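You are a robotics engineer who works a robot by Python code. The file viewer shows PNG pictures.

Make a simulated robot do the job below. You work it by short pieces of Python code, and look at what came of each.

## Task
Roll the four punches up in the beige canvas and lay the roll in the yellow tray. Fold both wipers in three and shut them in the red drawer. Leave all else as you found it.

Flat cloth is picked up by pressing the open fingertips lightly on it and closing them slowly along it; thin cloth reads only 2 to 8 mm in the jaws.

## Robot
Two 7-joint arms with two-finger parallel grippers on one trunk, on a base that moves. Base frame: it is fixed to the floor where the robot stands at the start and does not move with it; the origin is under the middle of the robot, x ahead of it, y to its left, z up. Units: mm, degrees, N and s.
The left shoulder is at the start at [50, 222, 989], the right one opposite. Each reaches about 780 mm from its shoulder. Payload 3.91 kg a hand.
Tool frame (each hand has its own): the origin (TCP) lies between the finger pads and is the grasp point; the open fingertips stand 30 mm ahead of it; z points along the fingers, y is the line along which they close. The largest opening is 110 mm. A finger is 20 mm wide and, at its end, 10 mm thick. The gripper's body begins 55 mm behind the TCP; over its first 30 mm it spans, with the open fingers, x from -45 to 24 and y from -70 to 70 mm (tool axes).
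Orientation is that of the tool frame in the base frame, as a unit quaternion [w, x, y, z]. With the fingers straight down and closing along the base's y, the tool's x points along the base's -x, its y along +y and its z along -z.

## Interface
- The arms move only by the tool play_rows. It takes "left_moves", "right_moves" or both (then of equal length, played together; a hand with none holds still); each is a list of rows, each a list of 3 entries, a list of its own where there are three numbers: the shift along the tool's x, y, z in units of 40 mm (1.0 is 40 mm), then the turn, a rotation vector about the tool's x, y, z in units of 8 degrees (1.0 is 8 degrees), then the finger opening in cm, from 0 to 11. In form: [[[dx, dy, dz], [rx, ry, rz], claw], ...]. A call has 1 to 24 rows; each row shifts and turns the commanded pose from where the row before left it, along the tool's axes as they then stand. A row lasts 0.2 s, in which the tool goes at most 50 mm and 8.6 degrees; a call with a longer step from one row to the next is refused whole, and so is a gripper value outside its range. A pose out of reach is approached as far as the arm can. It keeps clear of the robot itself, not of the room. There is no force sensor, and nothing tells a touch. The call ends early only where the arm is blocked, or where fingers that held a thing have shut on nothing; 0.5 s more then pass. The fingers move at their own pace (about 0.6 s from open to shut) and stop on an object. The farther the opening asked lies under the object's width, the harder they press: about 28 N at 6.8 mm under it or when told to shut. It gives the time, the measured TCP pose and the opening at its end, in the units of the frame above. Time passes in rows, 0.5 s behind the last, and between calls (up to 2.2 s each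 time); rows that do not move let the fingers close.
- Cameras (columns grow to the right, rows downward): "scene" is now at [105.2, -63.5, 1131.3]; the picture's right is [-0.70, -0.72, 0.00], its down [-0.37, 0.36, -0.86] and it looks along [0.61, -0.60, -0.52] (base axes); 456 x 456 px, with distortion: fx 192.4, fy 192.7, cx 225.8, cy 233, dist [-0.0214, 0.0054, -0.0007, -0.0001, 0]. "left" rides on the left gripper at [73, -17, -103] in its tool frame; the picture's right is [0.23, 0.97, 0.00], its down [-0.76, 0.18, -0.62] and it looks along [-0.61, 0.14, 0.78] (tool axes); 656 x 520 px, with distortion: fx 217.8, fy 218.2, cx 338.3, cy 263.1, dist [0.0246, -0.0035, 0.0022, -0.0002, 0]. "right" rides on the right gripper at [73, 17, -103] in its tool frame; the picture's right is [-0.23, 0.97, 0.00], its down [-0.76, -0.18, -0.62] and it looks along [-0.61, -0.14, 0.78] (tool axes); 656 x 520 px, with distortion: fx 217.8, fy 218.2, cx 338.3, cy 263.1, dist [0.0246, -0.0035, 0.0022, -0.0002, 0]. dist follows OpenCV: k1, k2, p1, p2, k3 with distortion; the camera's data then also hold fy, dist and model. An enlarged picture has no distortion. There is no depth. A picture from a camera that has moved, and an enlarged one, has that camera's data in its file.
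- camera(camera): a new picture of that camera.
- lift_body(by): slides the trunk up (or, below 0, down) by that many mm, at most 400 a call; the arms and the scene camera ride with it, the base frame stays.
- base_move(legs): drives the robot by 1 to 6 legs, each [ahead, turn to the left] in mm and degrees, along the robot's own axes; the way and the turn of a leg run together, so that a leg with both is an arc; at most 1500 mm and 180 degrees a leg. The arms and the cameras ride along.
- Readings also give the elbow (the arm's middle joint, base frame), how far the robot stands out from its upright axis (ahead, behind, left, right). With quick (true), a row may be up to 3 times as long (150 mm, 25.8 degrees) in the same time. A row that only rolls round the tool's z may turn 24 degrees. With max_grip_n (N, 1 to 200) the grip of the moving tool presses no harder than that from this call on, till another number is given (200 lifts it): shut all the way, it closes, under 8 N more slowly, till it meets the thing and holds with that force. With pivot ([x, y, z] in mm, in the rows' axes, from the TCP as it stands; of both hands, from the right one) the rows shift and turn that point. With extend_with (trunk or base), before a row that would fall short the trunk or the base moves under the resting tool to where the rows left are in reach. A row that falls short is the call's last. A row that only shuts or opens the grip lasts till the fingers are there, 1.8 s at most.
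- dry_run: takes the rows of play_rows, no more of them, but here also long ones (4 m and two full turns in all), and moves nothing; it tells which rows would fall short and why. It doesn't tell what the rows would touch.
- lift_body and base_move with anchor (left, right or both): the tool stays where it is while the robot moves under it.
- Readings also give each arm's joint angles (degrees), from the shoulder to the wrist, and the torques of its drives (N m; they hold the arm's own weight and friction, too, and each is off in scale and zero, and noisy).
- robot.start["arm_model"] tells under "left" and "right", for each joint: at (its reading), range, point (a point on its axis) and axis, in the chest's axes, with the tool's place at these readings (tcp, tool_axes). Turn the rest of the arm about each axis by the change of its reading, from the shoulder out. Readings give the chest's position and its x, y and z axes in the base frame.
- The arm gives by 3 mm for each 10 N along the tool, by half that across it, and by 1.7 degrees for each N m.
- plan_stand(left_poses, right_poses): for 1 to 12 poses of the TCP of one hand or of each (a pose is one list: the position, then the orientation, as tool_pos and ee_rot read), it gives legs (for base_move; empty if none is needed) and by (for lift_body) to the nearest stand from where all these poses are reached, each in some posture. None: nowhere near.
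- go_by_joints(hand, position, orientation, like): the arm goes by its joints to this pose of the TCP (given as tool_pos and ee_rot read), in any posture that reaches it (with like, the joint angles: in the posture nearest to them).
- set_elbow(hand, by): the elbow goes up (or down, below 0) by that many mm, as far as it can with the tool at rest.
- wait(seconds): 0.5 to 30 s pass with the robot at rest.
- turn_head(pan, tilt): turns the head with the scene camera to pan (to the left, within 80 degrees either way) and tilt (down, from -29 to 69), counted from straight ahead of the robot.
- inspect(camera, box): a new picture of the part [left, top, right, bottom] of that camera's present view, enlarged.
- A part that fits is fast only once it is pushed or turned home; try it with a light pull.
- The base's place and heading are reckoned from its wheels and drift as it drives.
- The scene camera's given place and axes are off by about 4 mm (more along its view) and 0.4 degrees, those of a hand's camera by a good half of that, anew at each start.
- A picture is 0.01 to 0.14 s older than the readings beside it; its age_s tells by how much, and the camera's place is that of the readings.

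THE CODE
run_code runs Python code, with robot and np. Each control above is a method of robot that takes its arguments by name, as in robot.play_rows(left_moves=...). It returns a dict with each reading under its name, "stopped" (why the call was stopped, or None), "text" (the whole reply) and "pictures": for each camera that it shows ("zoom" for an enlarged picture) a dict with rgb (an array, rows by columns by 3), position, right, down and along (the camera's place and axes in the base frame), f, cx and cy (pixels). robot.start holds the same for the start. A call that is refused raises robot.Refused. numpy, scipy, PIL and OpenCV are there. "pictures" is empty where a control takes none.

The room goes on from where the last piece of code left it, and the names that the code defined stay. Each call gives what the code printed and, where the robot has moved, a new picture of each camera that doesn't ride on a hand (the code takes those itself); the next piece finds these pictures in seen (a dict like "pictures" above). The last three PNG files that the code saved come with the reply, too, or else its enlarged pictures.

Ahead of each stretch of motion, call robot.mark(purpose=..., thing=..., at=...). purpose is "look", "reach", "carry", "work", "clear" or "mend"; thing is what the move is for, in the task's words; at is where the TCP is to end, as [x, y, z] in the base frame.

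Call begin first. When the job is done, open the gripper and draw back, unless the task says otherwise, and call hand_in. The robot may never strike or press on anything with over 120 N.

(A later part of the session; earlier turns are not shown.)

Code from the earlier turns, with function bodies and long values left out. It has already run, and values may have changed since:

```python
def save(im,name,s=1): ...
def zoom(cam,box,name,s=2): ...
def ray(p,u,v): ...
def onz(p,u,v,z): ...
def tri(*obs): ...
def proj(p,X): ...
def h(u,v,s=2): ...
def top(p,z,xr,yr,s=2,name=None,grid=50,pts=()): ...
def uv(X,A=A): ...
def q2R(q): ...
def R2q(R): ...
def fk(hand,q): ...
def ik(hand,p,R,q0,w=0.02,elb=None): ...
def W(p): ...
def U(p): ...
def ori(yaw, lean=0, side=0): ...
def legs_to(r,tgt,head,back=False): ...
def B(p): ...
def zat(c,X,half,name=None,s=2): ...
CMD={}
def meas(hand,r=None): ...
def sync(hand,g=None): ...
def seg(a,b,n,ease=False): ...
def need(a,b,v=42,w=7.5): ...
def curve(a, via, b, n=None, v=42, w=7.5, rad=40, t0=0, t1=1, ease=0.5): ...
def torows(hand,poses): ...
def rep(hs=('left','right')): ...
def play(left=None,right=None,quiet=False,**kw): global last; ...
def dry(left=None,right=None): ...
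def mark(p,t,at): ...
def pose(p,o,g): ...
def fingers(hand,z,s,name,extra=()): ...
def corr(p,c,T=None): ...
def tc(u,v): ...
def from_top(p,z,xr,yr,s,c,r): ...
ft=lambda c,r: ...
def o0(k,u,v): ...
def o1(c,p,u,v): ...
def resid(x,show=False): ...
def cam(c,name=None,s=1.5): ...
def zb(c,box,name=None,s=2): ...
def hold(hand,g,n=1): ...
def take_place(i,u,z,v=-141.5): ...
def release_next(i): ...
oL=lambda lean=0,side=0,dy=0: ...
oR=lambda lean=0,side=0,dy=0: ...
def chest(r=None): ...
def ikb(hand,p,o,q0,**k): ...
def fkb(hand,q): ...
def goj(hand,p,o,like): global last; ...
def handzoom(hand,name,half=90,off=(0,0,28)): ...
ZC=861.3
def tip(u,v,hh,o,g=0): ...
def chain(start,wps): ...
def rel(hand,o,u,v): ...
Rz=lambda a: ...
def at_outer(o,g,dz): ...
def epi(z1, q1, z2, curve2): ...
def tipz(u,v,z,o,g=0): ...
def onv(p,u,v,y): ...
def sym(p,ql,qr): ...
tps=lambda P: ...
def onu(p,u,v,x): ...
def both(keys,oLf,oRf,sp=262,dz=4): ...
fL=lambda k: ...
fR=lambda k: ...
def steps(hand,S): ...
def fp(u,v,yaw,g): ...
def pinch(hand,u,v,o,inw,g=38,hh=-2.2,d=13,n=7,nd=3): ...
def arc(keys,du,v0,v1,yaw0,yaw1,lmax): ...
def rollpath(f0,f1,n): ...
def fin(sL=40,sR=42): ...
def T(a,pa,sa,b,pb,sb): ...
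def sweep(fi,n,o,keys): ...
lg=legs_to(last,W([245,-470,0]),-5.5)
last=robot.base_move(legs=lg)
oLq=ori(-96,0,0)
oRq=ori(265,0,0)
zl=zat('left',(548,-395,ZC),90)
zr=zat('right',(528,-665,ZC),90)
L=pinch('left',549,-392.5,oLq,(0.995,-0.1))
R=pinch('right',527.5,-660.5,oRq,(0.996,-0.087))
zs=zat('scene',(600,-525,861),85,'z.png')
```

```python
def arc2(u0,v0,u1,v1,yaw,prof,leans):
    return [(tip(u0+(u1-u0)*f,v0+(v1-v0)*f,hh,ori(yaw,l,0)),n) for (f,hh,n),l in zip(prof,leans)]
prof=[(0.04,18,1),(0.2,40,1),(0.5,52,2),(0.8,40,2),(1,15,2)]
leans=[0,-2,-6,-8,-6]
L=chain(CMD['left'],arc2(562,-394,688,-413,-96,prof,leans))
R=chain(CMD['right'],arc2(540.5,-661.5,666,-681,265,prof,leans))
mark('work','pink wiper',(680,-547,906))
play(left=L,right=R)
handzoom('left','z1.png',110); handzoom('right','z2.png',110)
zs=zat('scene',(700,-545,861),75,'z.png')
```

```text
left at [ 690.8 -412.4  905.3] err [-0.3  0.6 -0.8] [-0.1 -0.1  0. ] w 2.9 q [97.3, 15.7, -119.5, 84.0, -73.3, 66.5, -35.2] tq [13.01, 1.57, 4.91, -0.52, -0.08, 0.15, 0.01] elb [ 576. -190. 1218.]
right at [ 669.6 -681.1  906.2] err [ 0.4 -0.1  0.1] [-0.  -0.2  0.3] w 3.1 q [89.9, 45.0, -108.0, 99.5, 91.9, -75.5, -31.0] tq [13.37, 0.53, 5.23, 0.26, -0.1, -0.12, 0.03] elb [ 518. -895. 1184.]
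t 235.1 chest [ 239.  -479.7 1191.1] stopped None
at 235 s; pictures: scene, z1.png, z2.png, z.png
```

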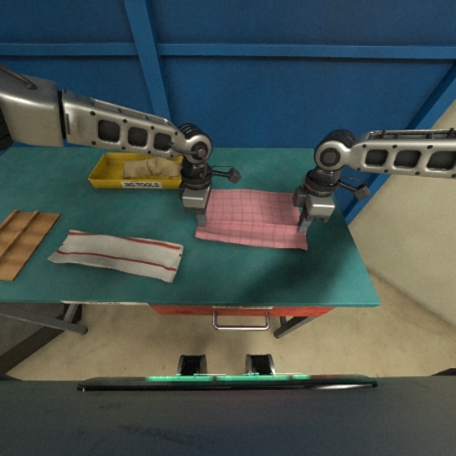

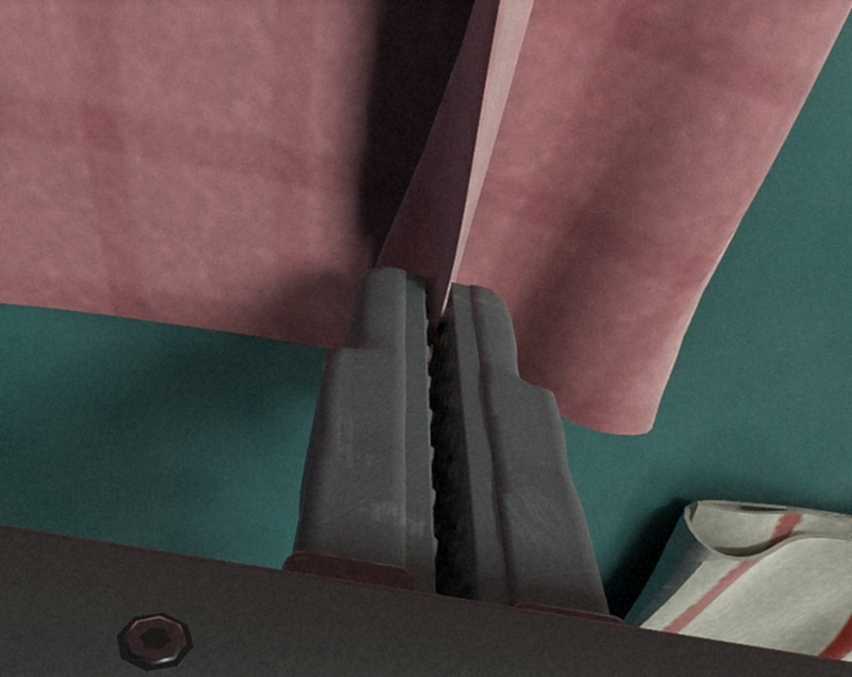

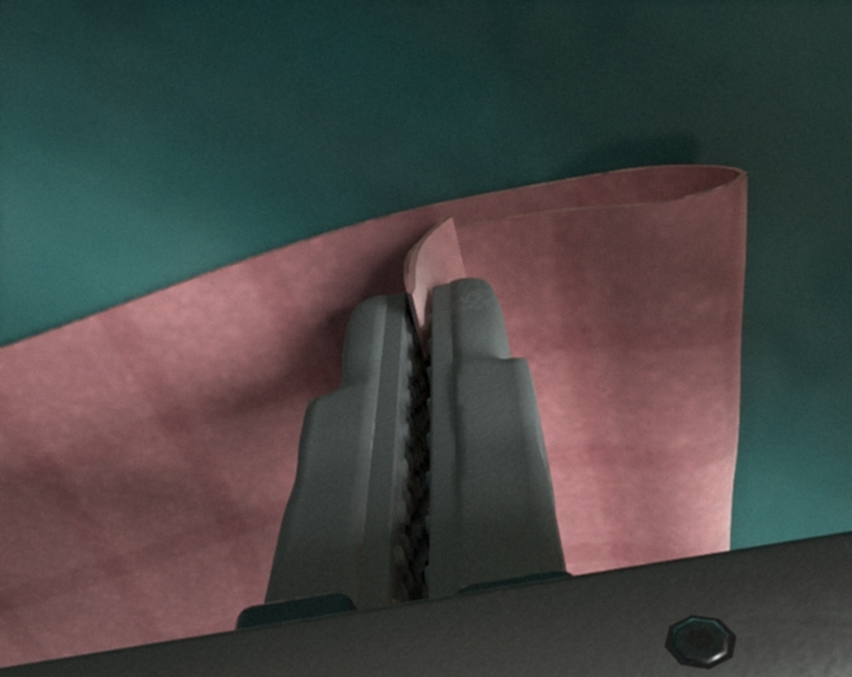

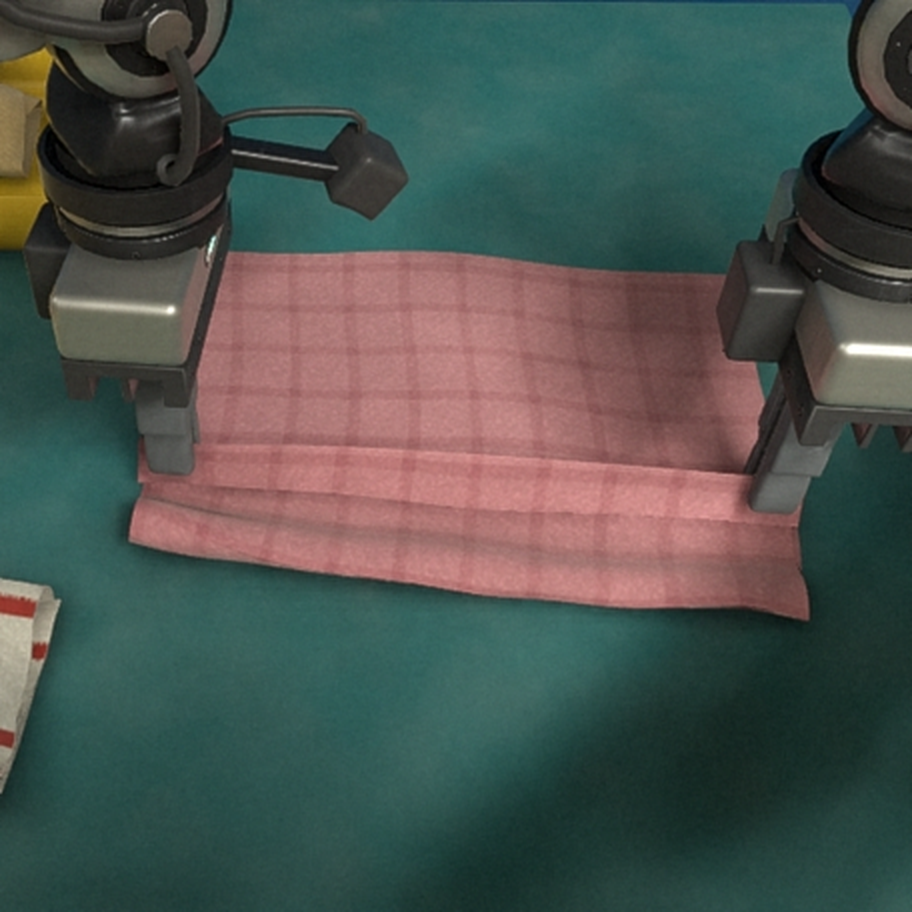

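```python
top(zs,ZC+5,(580,880),(-740,-350),2.4,'t.png',grid=25)
pr=cam('right'); top(pr,ZC+3,(580,780),(-740,-560),4,'t2.png',grid=20)
```

```text
at 235 s; pictures: t.png, t2.png
```

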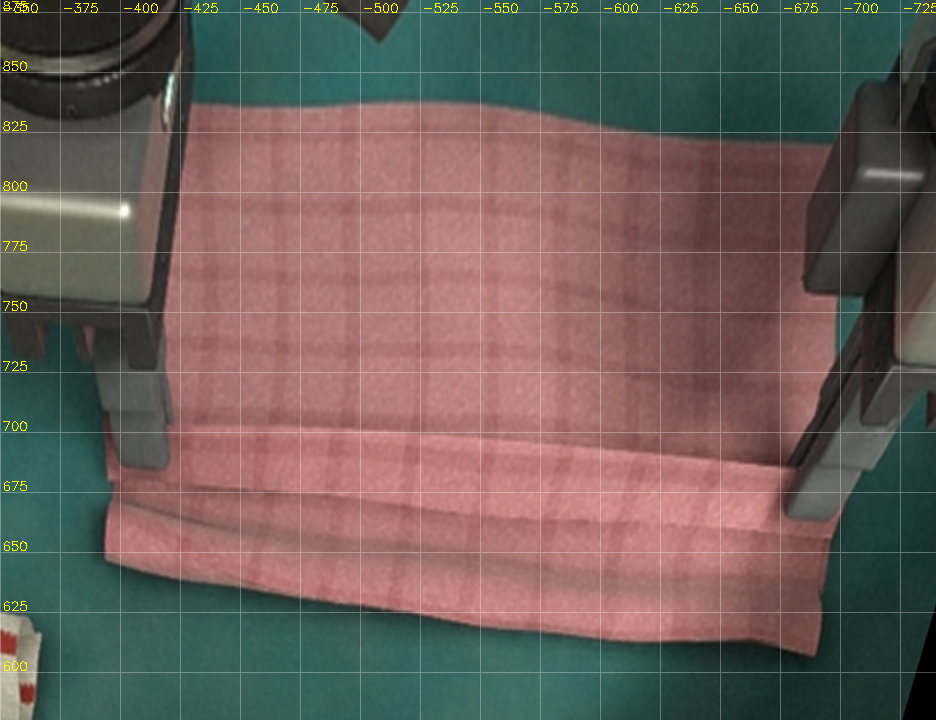

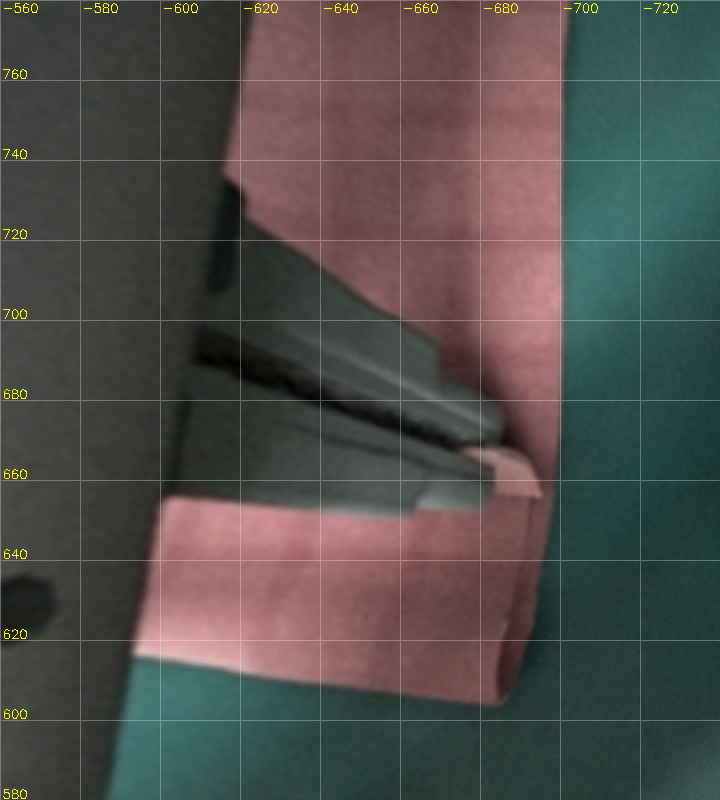

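```python
sL=zat('scene',(675,-410,870),24,'z1.png')
hL=zat('left',(670,-400,868),60,'z2.png',s=1.5)
pl=cam('left'); top(pl,ZC+2,(600,860),(-520,-340),3.5,'t.png',grid=20)
```

```text
at 235 s; pictures: z1.png, z2.png, t.png
```

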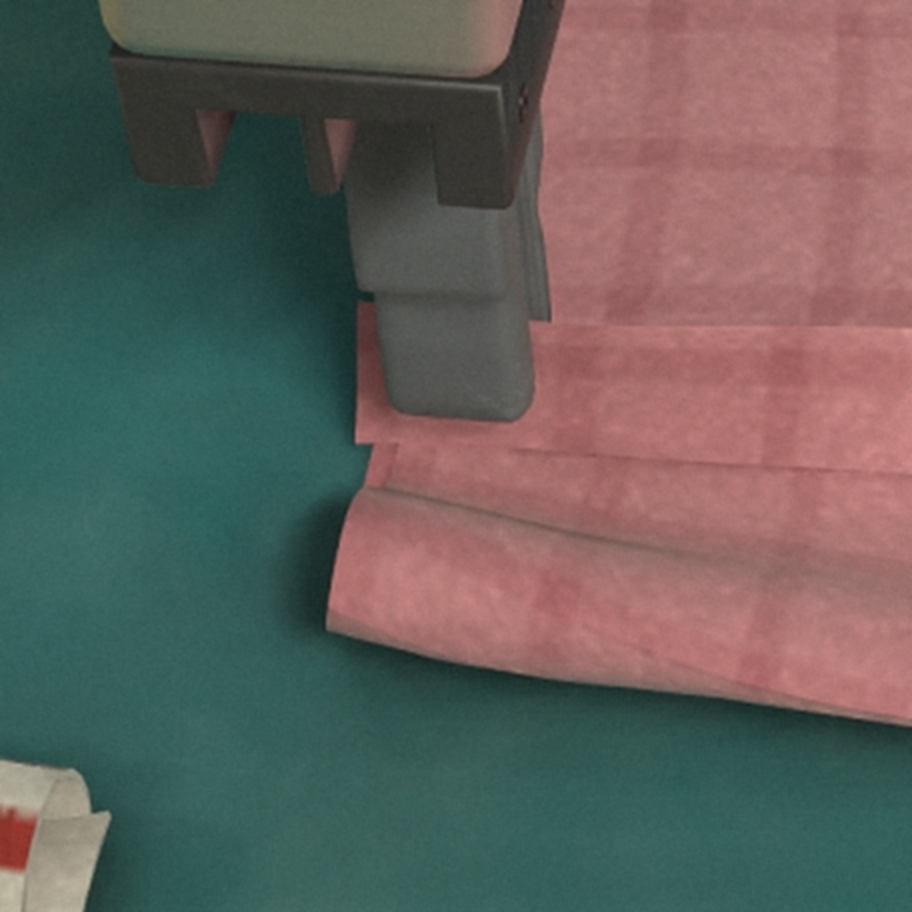

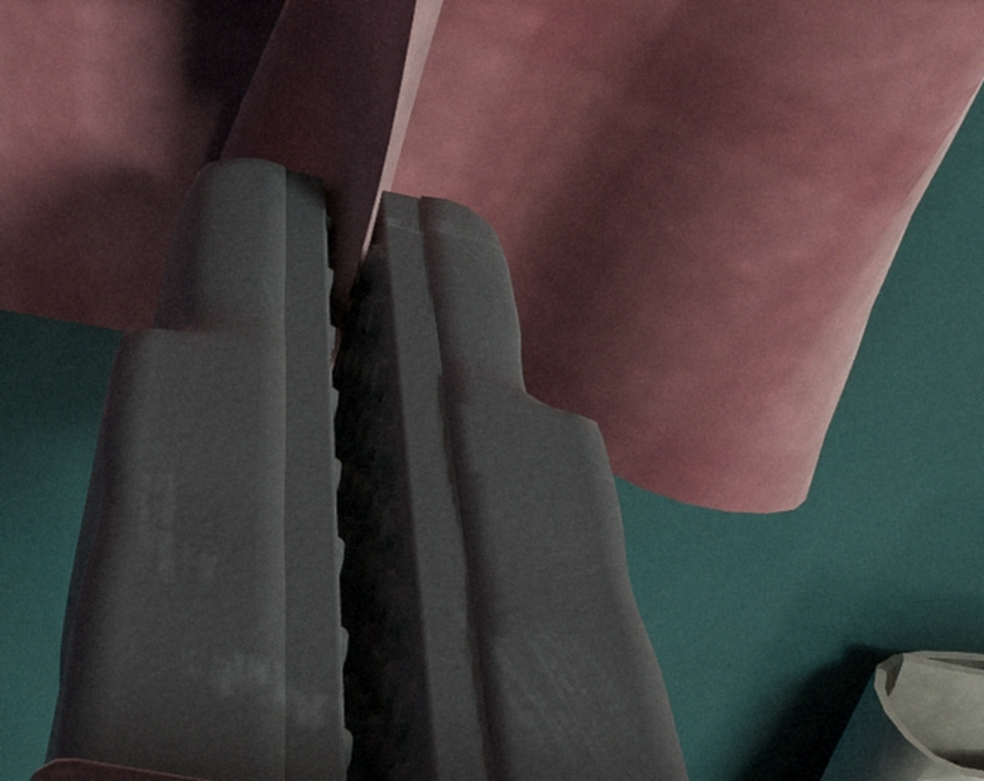

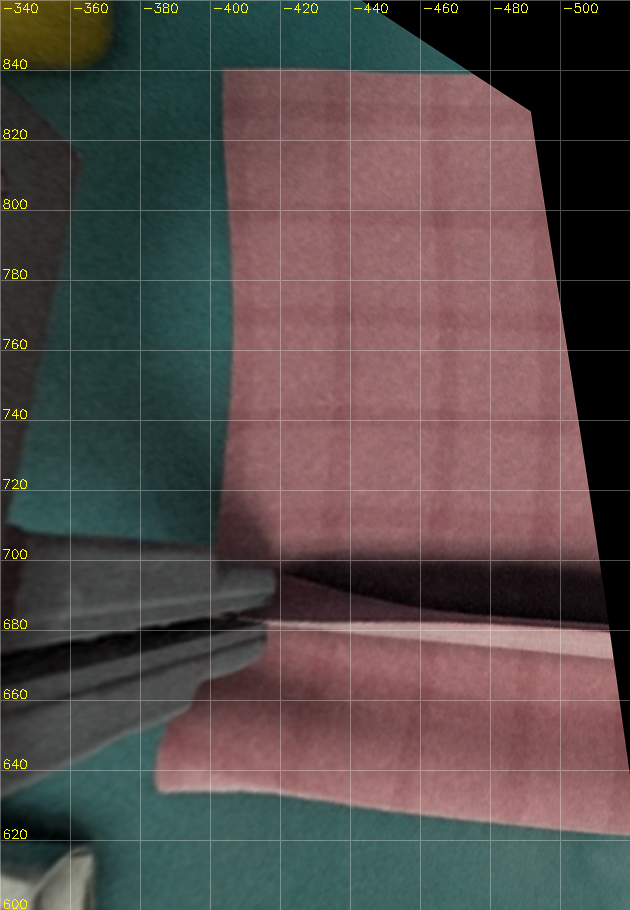

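```python
L=chain(CMD['left'],[(tip(672,-411,36,ori(-96,-4,0)),1),(tip(645,-408,50,ori(-96,-2,0)),2),(tip(636,-407,50,ori(-96,-2,0)),1),(tip(660,-410,32,ori(-96,-4,0)),2),(tip(678,-412,15,ori(-96,-5,0)),2)])
R=chain(CMD['right'],[(tip(660,-680,24,ori(265,-5,0)),1),(tip(648,-678,32,ori(265,-4,0)),2),(tip(644,-677,32,ori(265,-4,0)),1),(tip(654,-679,24,ori(265,-5,0)),2),(tip(662,-681,15,ori(265,-5,0)),2)])
mark('work','pink wiper',(673,-547,906))
play(left=L,right=R)
zs=zat('scene',(700,-545,861),75,'z.png')
pl=cam('left'); top(pl,ZC+2,(590,860),(-520,-340),3,'t.png',grid=20)
pr=cam('right'); top(pr,ZC+2,(570,840),(-740,-560),3,'t2.png',grid=20)
```

```text
left at [ 681.  -411.7  905.5] err [ 0.4  0.3 -0.7] [-0.1  0.   0.1] w 2.9 q [99.2, 16.5, -120.9, 88.0, -73.8, 64.5, -32.5] tq [12.61, 1.08, 4.76, -0.53, -0.08, 0.11, 0.05] elb [ 573. -185. 1224.]
right at [ 664.6 -680.8  906.9] err [0.  0.2 0.7] [ 0.2 -0.1  0.2] w 3.1 q [91.1, 46.0, -108.9, 101.7, 91.4, -74.7, -29.7] tq [13.19, 0.43, 5.28, 0.47, -0.01, -0.18, 0.06] elb [ 515. -900. 1186.]
t 237.3 chest [ 239.1 -479.7 1188.2] stopped None
at 237 s; pictures: scene, z.png, t.png, t2.png
```

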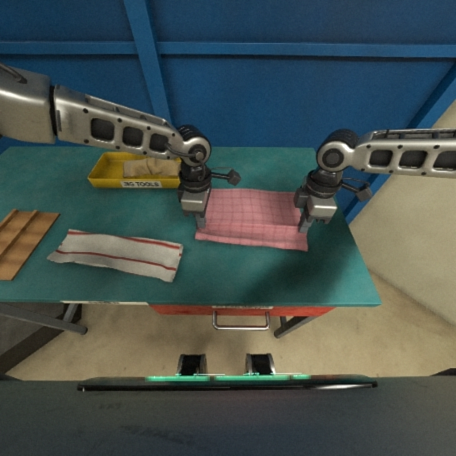

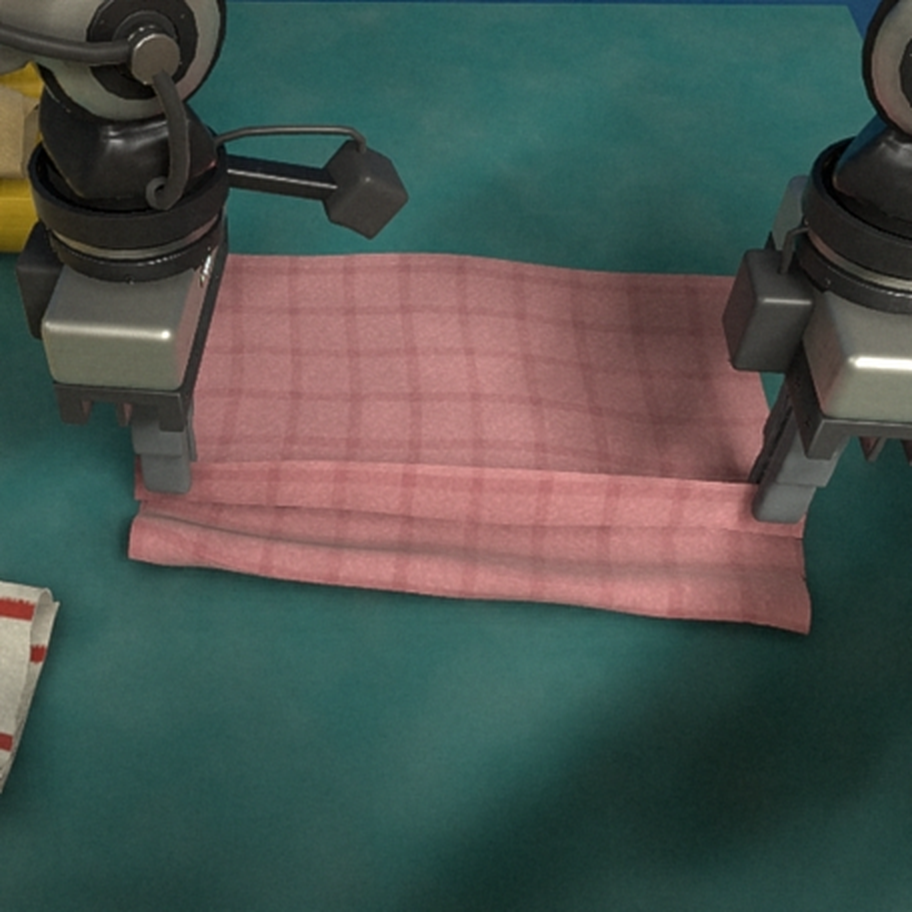

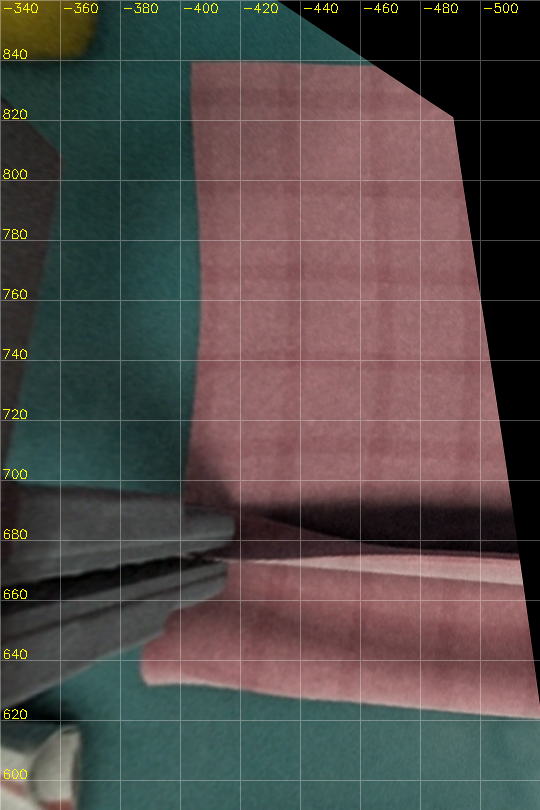

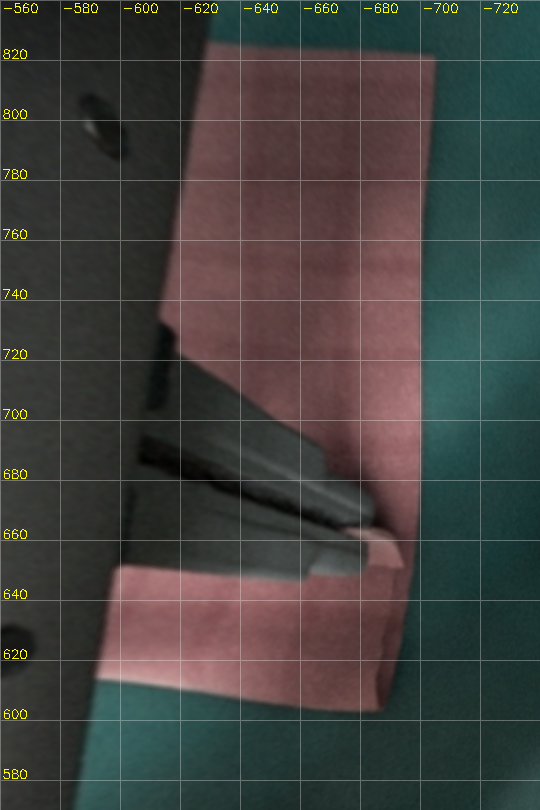

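```python
L=chain(CMD['left'],[(tip(672,-411.5,15,ori(-96,0,0),36),1)])
R=chain(CMD['right'],[(tip(656,-680.5,15,ori(265,0,0),36),1)])
mark('work','pink wiper',(664,-546,906))
play(left=L,right=R)
handzoom('left','z1.png',110); handzoom('right','z2.png',110)
zs=zat('scene',(700,-545,861),75,'z.png')
```

```text
left at [ 672.3 -410.7  906.2] err [ 0.3  0.8 -0.1] [ 0.2 -0.   0.2] w 35.9 q [101.7, 17.5, -123.0, 94.9, -80.0, 60.3, -25.1] tq [11.39, 0.53, 5.13, -0.79, 0.12, 0.1, -0.04] elb [ 571. -180. 1236.]
right at [ 656.  -680.4  907.2] err [0.  0.1 0.9] [-0.2 -0.   0.1] w 36.0 q [91.7, 48.6, -109.8, 108.2, 85.1, -72.1, -24.2] tq [11.4, -0.94, 5.32, 0.03, 0.13, -0.03, -0.03] elb [ 506. -910. 1187.]
t 238.1 chest [ 239.1 -479.7 1188.2] stopped None
at 238 s; pictures: scene, z1.png, z2.png, z.png
```

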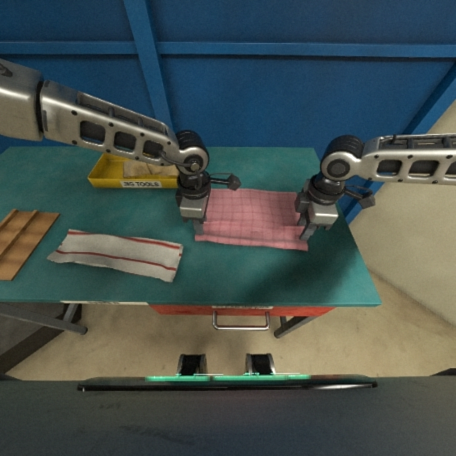

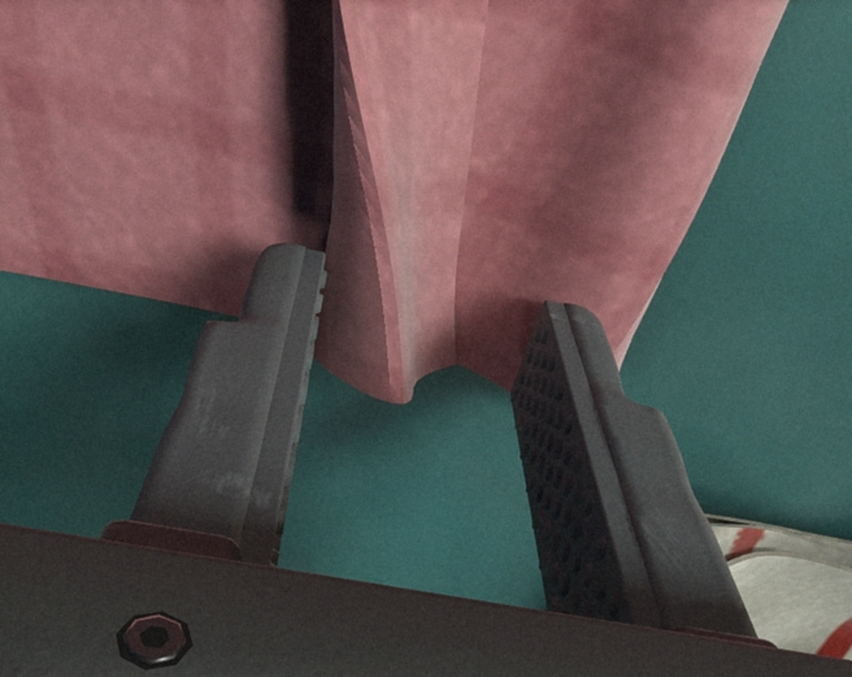

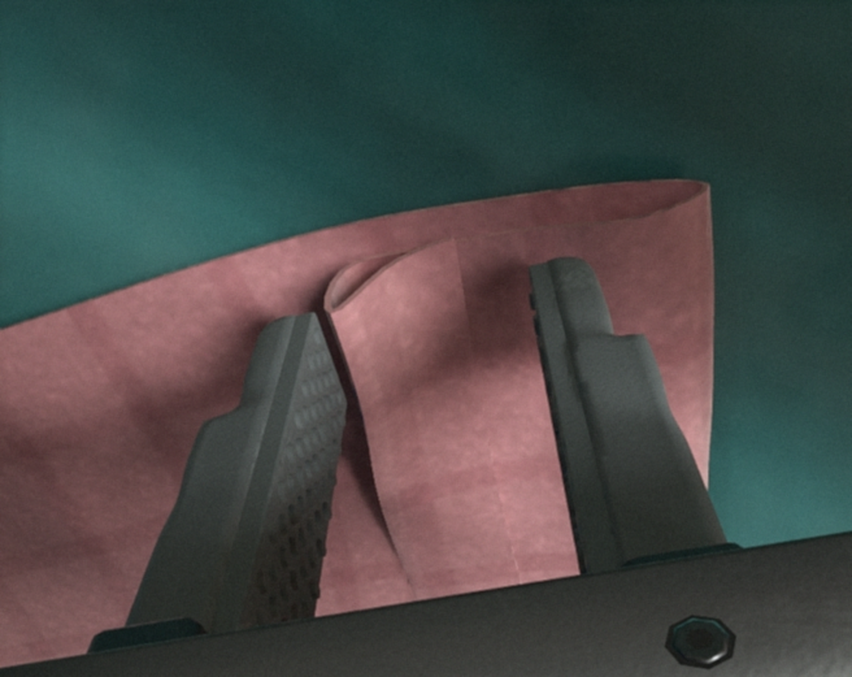

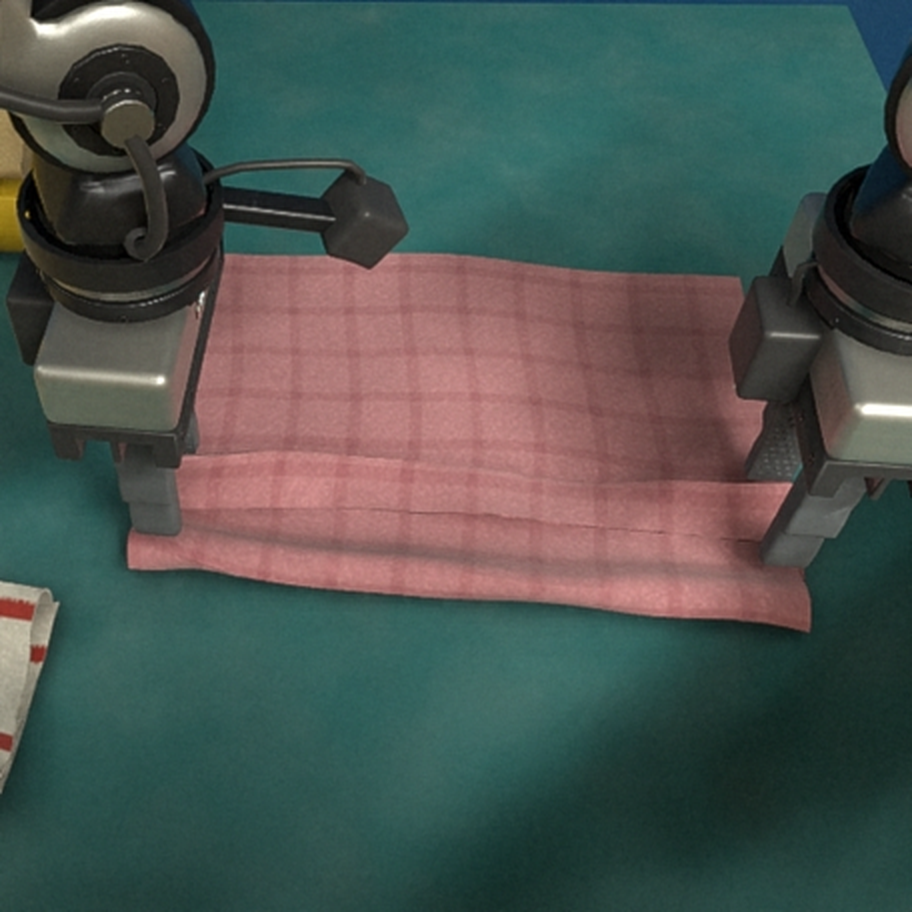

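```python
def sw(x0,v0,o,keys,sg=1,dv=-0.09):
    return [tip(x0+sg*(d+g/2),v0+dv*sg*d,hh,o,g) for d,g,hh in keys]
KS=[(6,38,9),(14,36,6),(24,30,5.5),(34,25,5.5),(43,20,5.5),(51,15,5.5)]
L=sw(654,-410,oLq,KS); R=sw(637.5,-680,oRq,KS)
mark('work','pink wiper',(704,-549,897))
play(left=L,right=R)
handzoom('left','z1.png',110); handzoom('right','z2.png',110)
zs=zat('scene',(700,-545,861),75,'z.png')
```

```text
left at [ 713.3 -414.   896.4] err [ 0.8  0.5 -0.4] [0.  0.2 0.2] w 14.5 q [97.6, 14.4, -121.3, 82.5, -77.4, 62.4, -33.5] tq [12.5, 0.42, 4.93, -0.78, 0.02, 0.01, 0.09] elb [ 577. -196. 1217.]
right at [ 695.9 -684.4  897.1] err [-0.1  0.2  0.3] [-0.1  0.1  0.1] w 15.0 q [89.4, 44.4, -108.3, 97.2, 87.2, -71.6, -31.1] tq [13.22, -0.25, 5.17, 0.25, -0.04, 0.11, 0.01] elb [ 520. -893. 1179.]
t 239.7 chest [ 239.2 -479.8 1188.2] stopped None
at 240 s; pictures: scene, z1.png, z2.png, z.png
```

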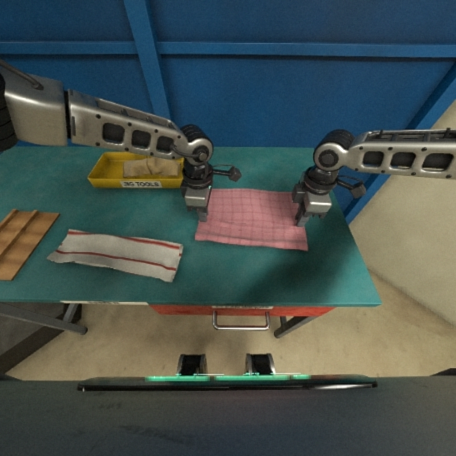

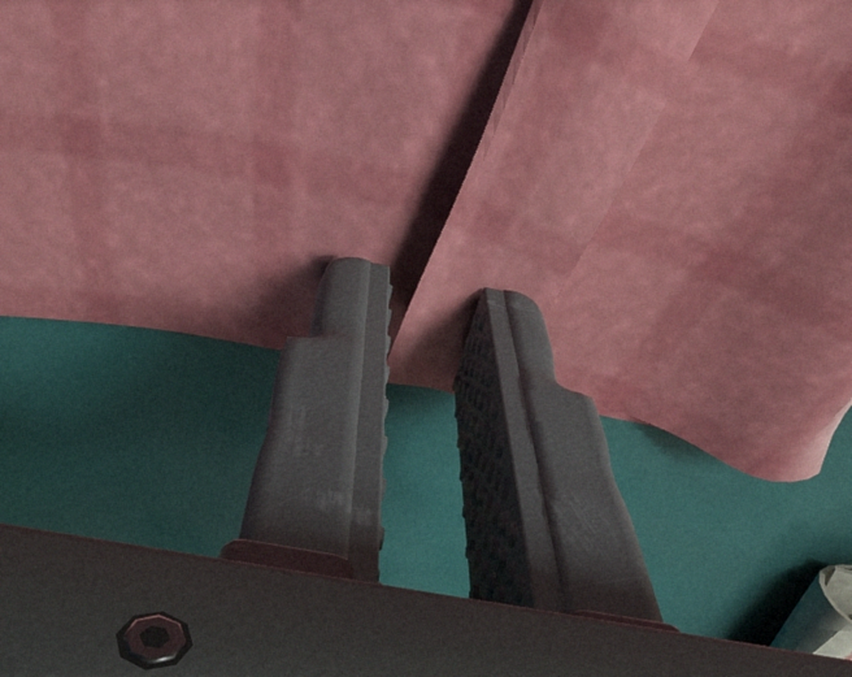

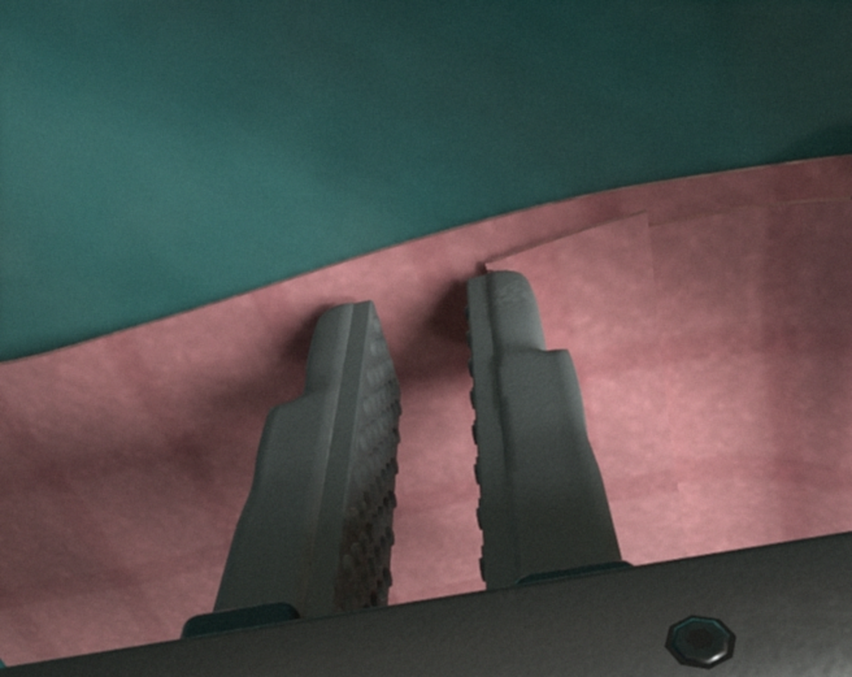

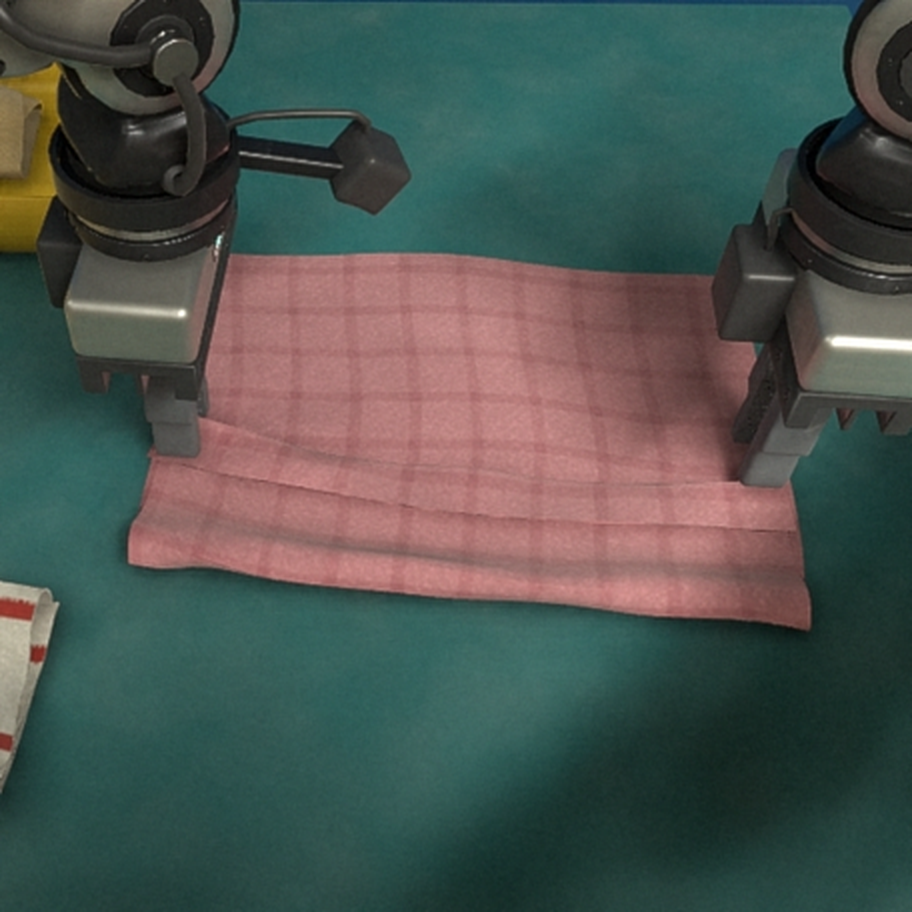

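```python
zs=zat('scene',(680,-545,861),62)
top(zs,ZC+3,(590,760),(-720,-370),2.8,'t.png',grid=20)
zl=zat('left',(695,-425,ZC),90); top(zl,ZC+3,(650,740),(-480,-380),8,'t1.png',grid=10)
zr=zat('right',(670,-680,ZC),90); top(zr,ZC+3,(620,710),(-720,-620),8,'t2.png',grid=10)
```

```text
at 240 s; pictures: t.png, t1.png, t2.png
```

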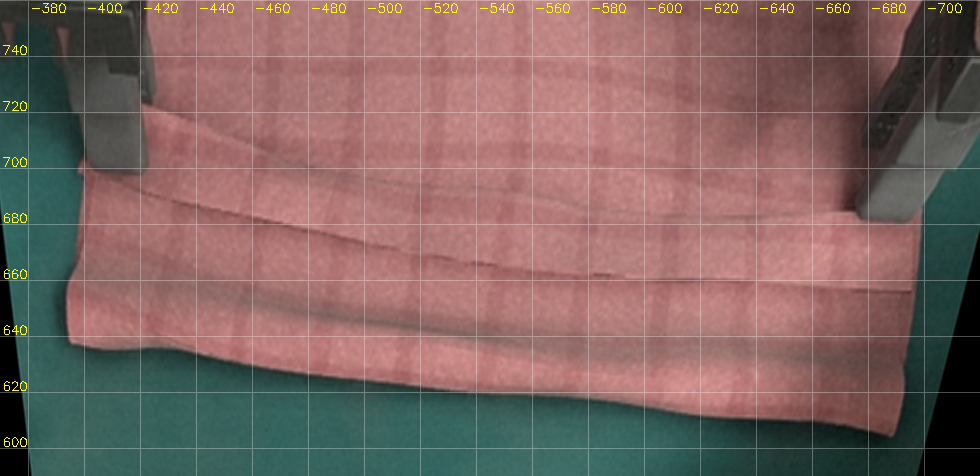

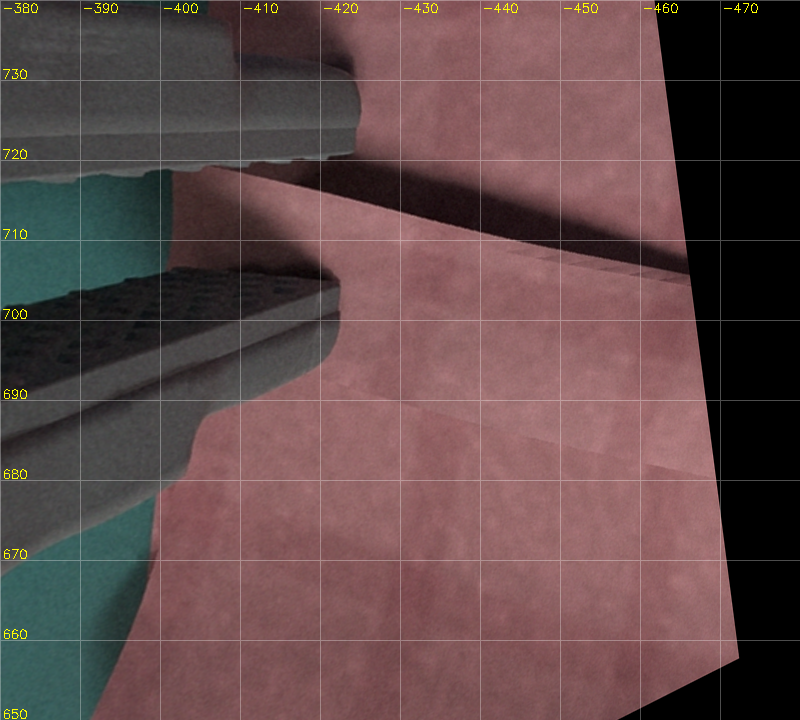

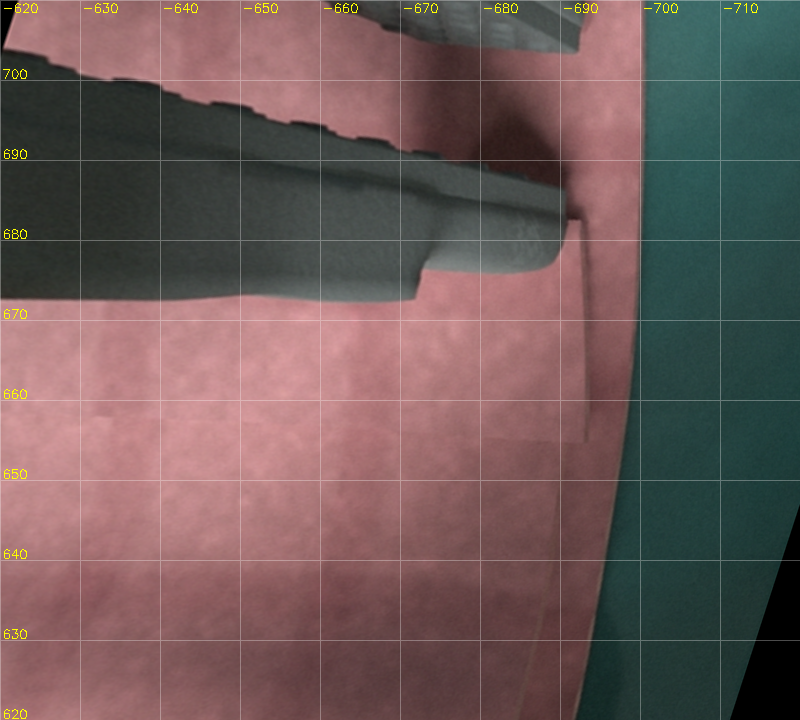

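```python
def spread(xt,xf,v0,yaw,hc=0.7,sg=1):
    g=abs(xf-xt); ln=np.degrees(np.arctan(1.0/(g+4)))*sg
    return lambda: None, tip((xt+xf)/2,v0,hc,ori(yaw,ln,0),g)
def sp(xt,xf,v0,yaw,hc=0.7):
    g=abs(xf-xt); ln=np.degrees(np.arctan(1.0/(g+4)))*np.sign(xf-xt)
    return tip((xt+xf)/2,v0,hc,ori(yaw,ln,0),g)
def lift(P,dz): return [np.array(P[0])+[0,0,dz],P[1],P[2]]
a=sp(681.5,695.5,-413,-96); b=sp(642.5,656.5,-679,265)
L=[lift(CMD['left'],8)]+chain(lift(CMD['left'],8),[(lift(a,13),1)])+[a,a]
R=[lift(CMD['right'],8)]+chain(lift(CMD['right'],8),[(lift(b,13),1)])+[b,b]
LS=[sp(681.5-8*f,695.5+44*f,-413-1.8*f,-96) for f in np.linspace(0,1,9)[1:]]
RS=[sp(642.5,656.5+58*f,-679-3.5*f,265) for f in np.linspace(0,1,9)[1:]]
print(steps('left',L+LS),steps('right',R+RS))
mark('work','pink wiper',(685,-548,892))
play(left=L+LS[:4],right=R+RS[:4])
handzoom('left','z1.png',110); handzoom('right','z2.png',110)
zs=zat('scene',(700,-545,861),75,'z.png')
```

```text
[(8.0, 0.0), (25.7, 3.2), (13.0, 0.0), (0.0, 0.0), (2.7, 0.8), (2.5, 0.5), (2.4, 0.3), (2.4, 0.2), (2.3, 0.2), (2.3, 0.1), (2.3, 0.1), (2.3, 0.1)] [(8.0, 0.0), (48.5, 3.2), (13.0, 0.0), (0.0, 0.0), (4.1, 0.9), (3.9, 0.5), (3.8, 0.3), (3.8, 0.2), (3.7, 0.2), (3.7, 0.1), (3.7, 0.1), (3.7, 0.1)]
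left at [ 696.4 -413.3  894. ] err [-0.4  0.6  2. ] [-0.1 -0.1  0.3] w 40.5 q [98.7, 15.8, -122.6, 88.5, -80.9, 59.7, -28.2] tq [10.6, 0.23, 4.04, -0.78, -0.2, -0.19, 0.01] elb [ 575. -189. 1223.]
right at [ 662.5 -680.5  893. ] err [-0.9  0.2  1. ] [-0.1 -0.2  0.1] w 42.8 q [89.8, 47.8, -110.4, 106.6, 82.5, -69.7, -24.1] tq [11.17, -0.74, 4.91, -0.3, -0.06, 0.15, -0.07] elb [ 508. -906. 1182.]
t 241.8 chest [ 238.5 -479.7 1189.2] stopped None
at 242 s; pictures: scene, z1.png, z2.png, z.png
```

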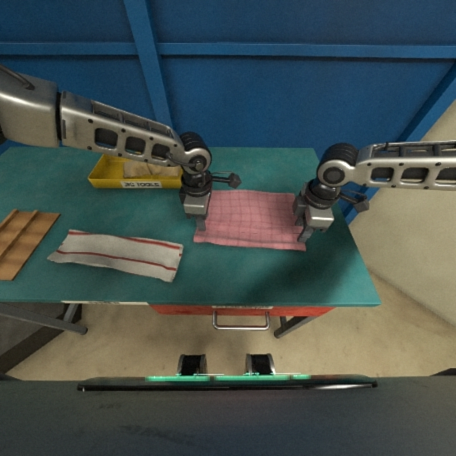

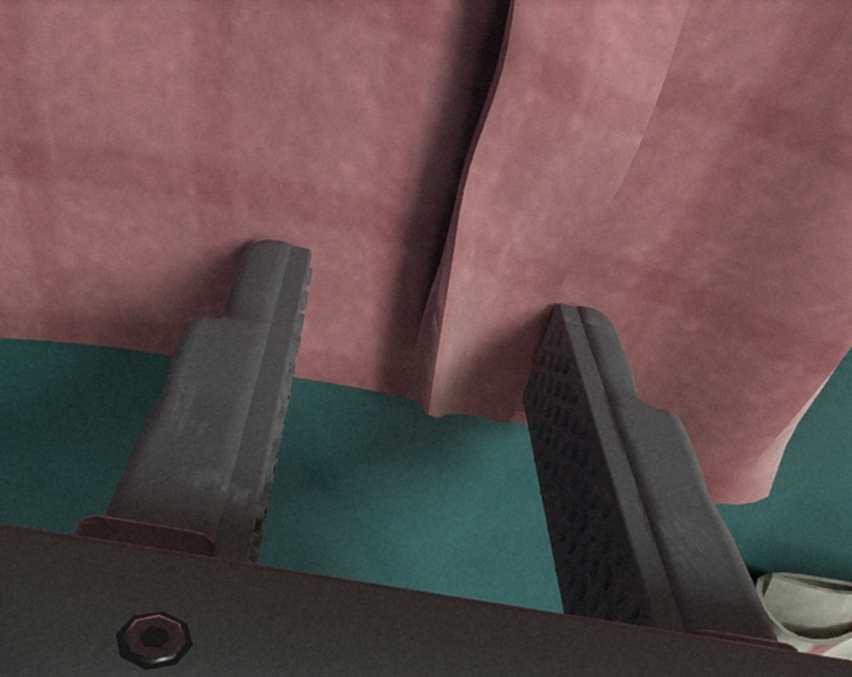

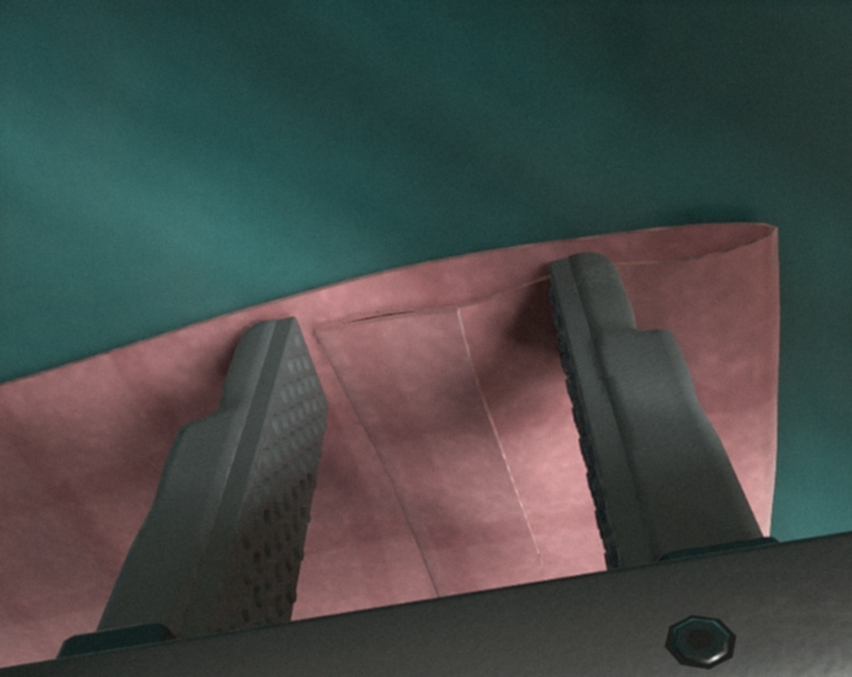

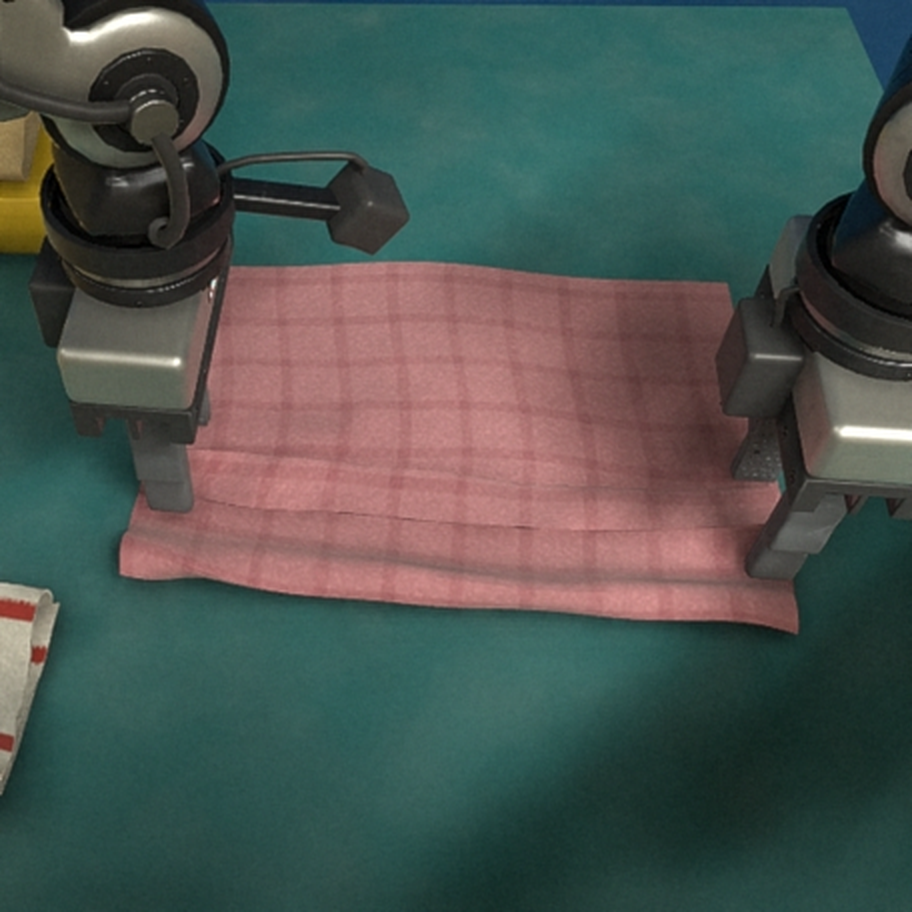

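```python
zs=zat('scene',(715,-545,861),70)
top(zs,ZC+6,(580,860),(-720,-370),2.8,'t.png',grid=20)
hR=zat('right',(615,-680,866),55,'z2.png',s=1.3)
hL=zat('left',(640,-405,868),55,'z1.png',s=1.3)
```

```text
at 242 s; pictures: t.png, z2.png, z1.png
```

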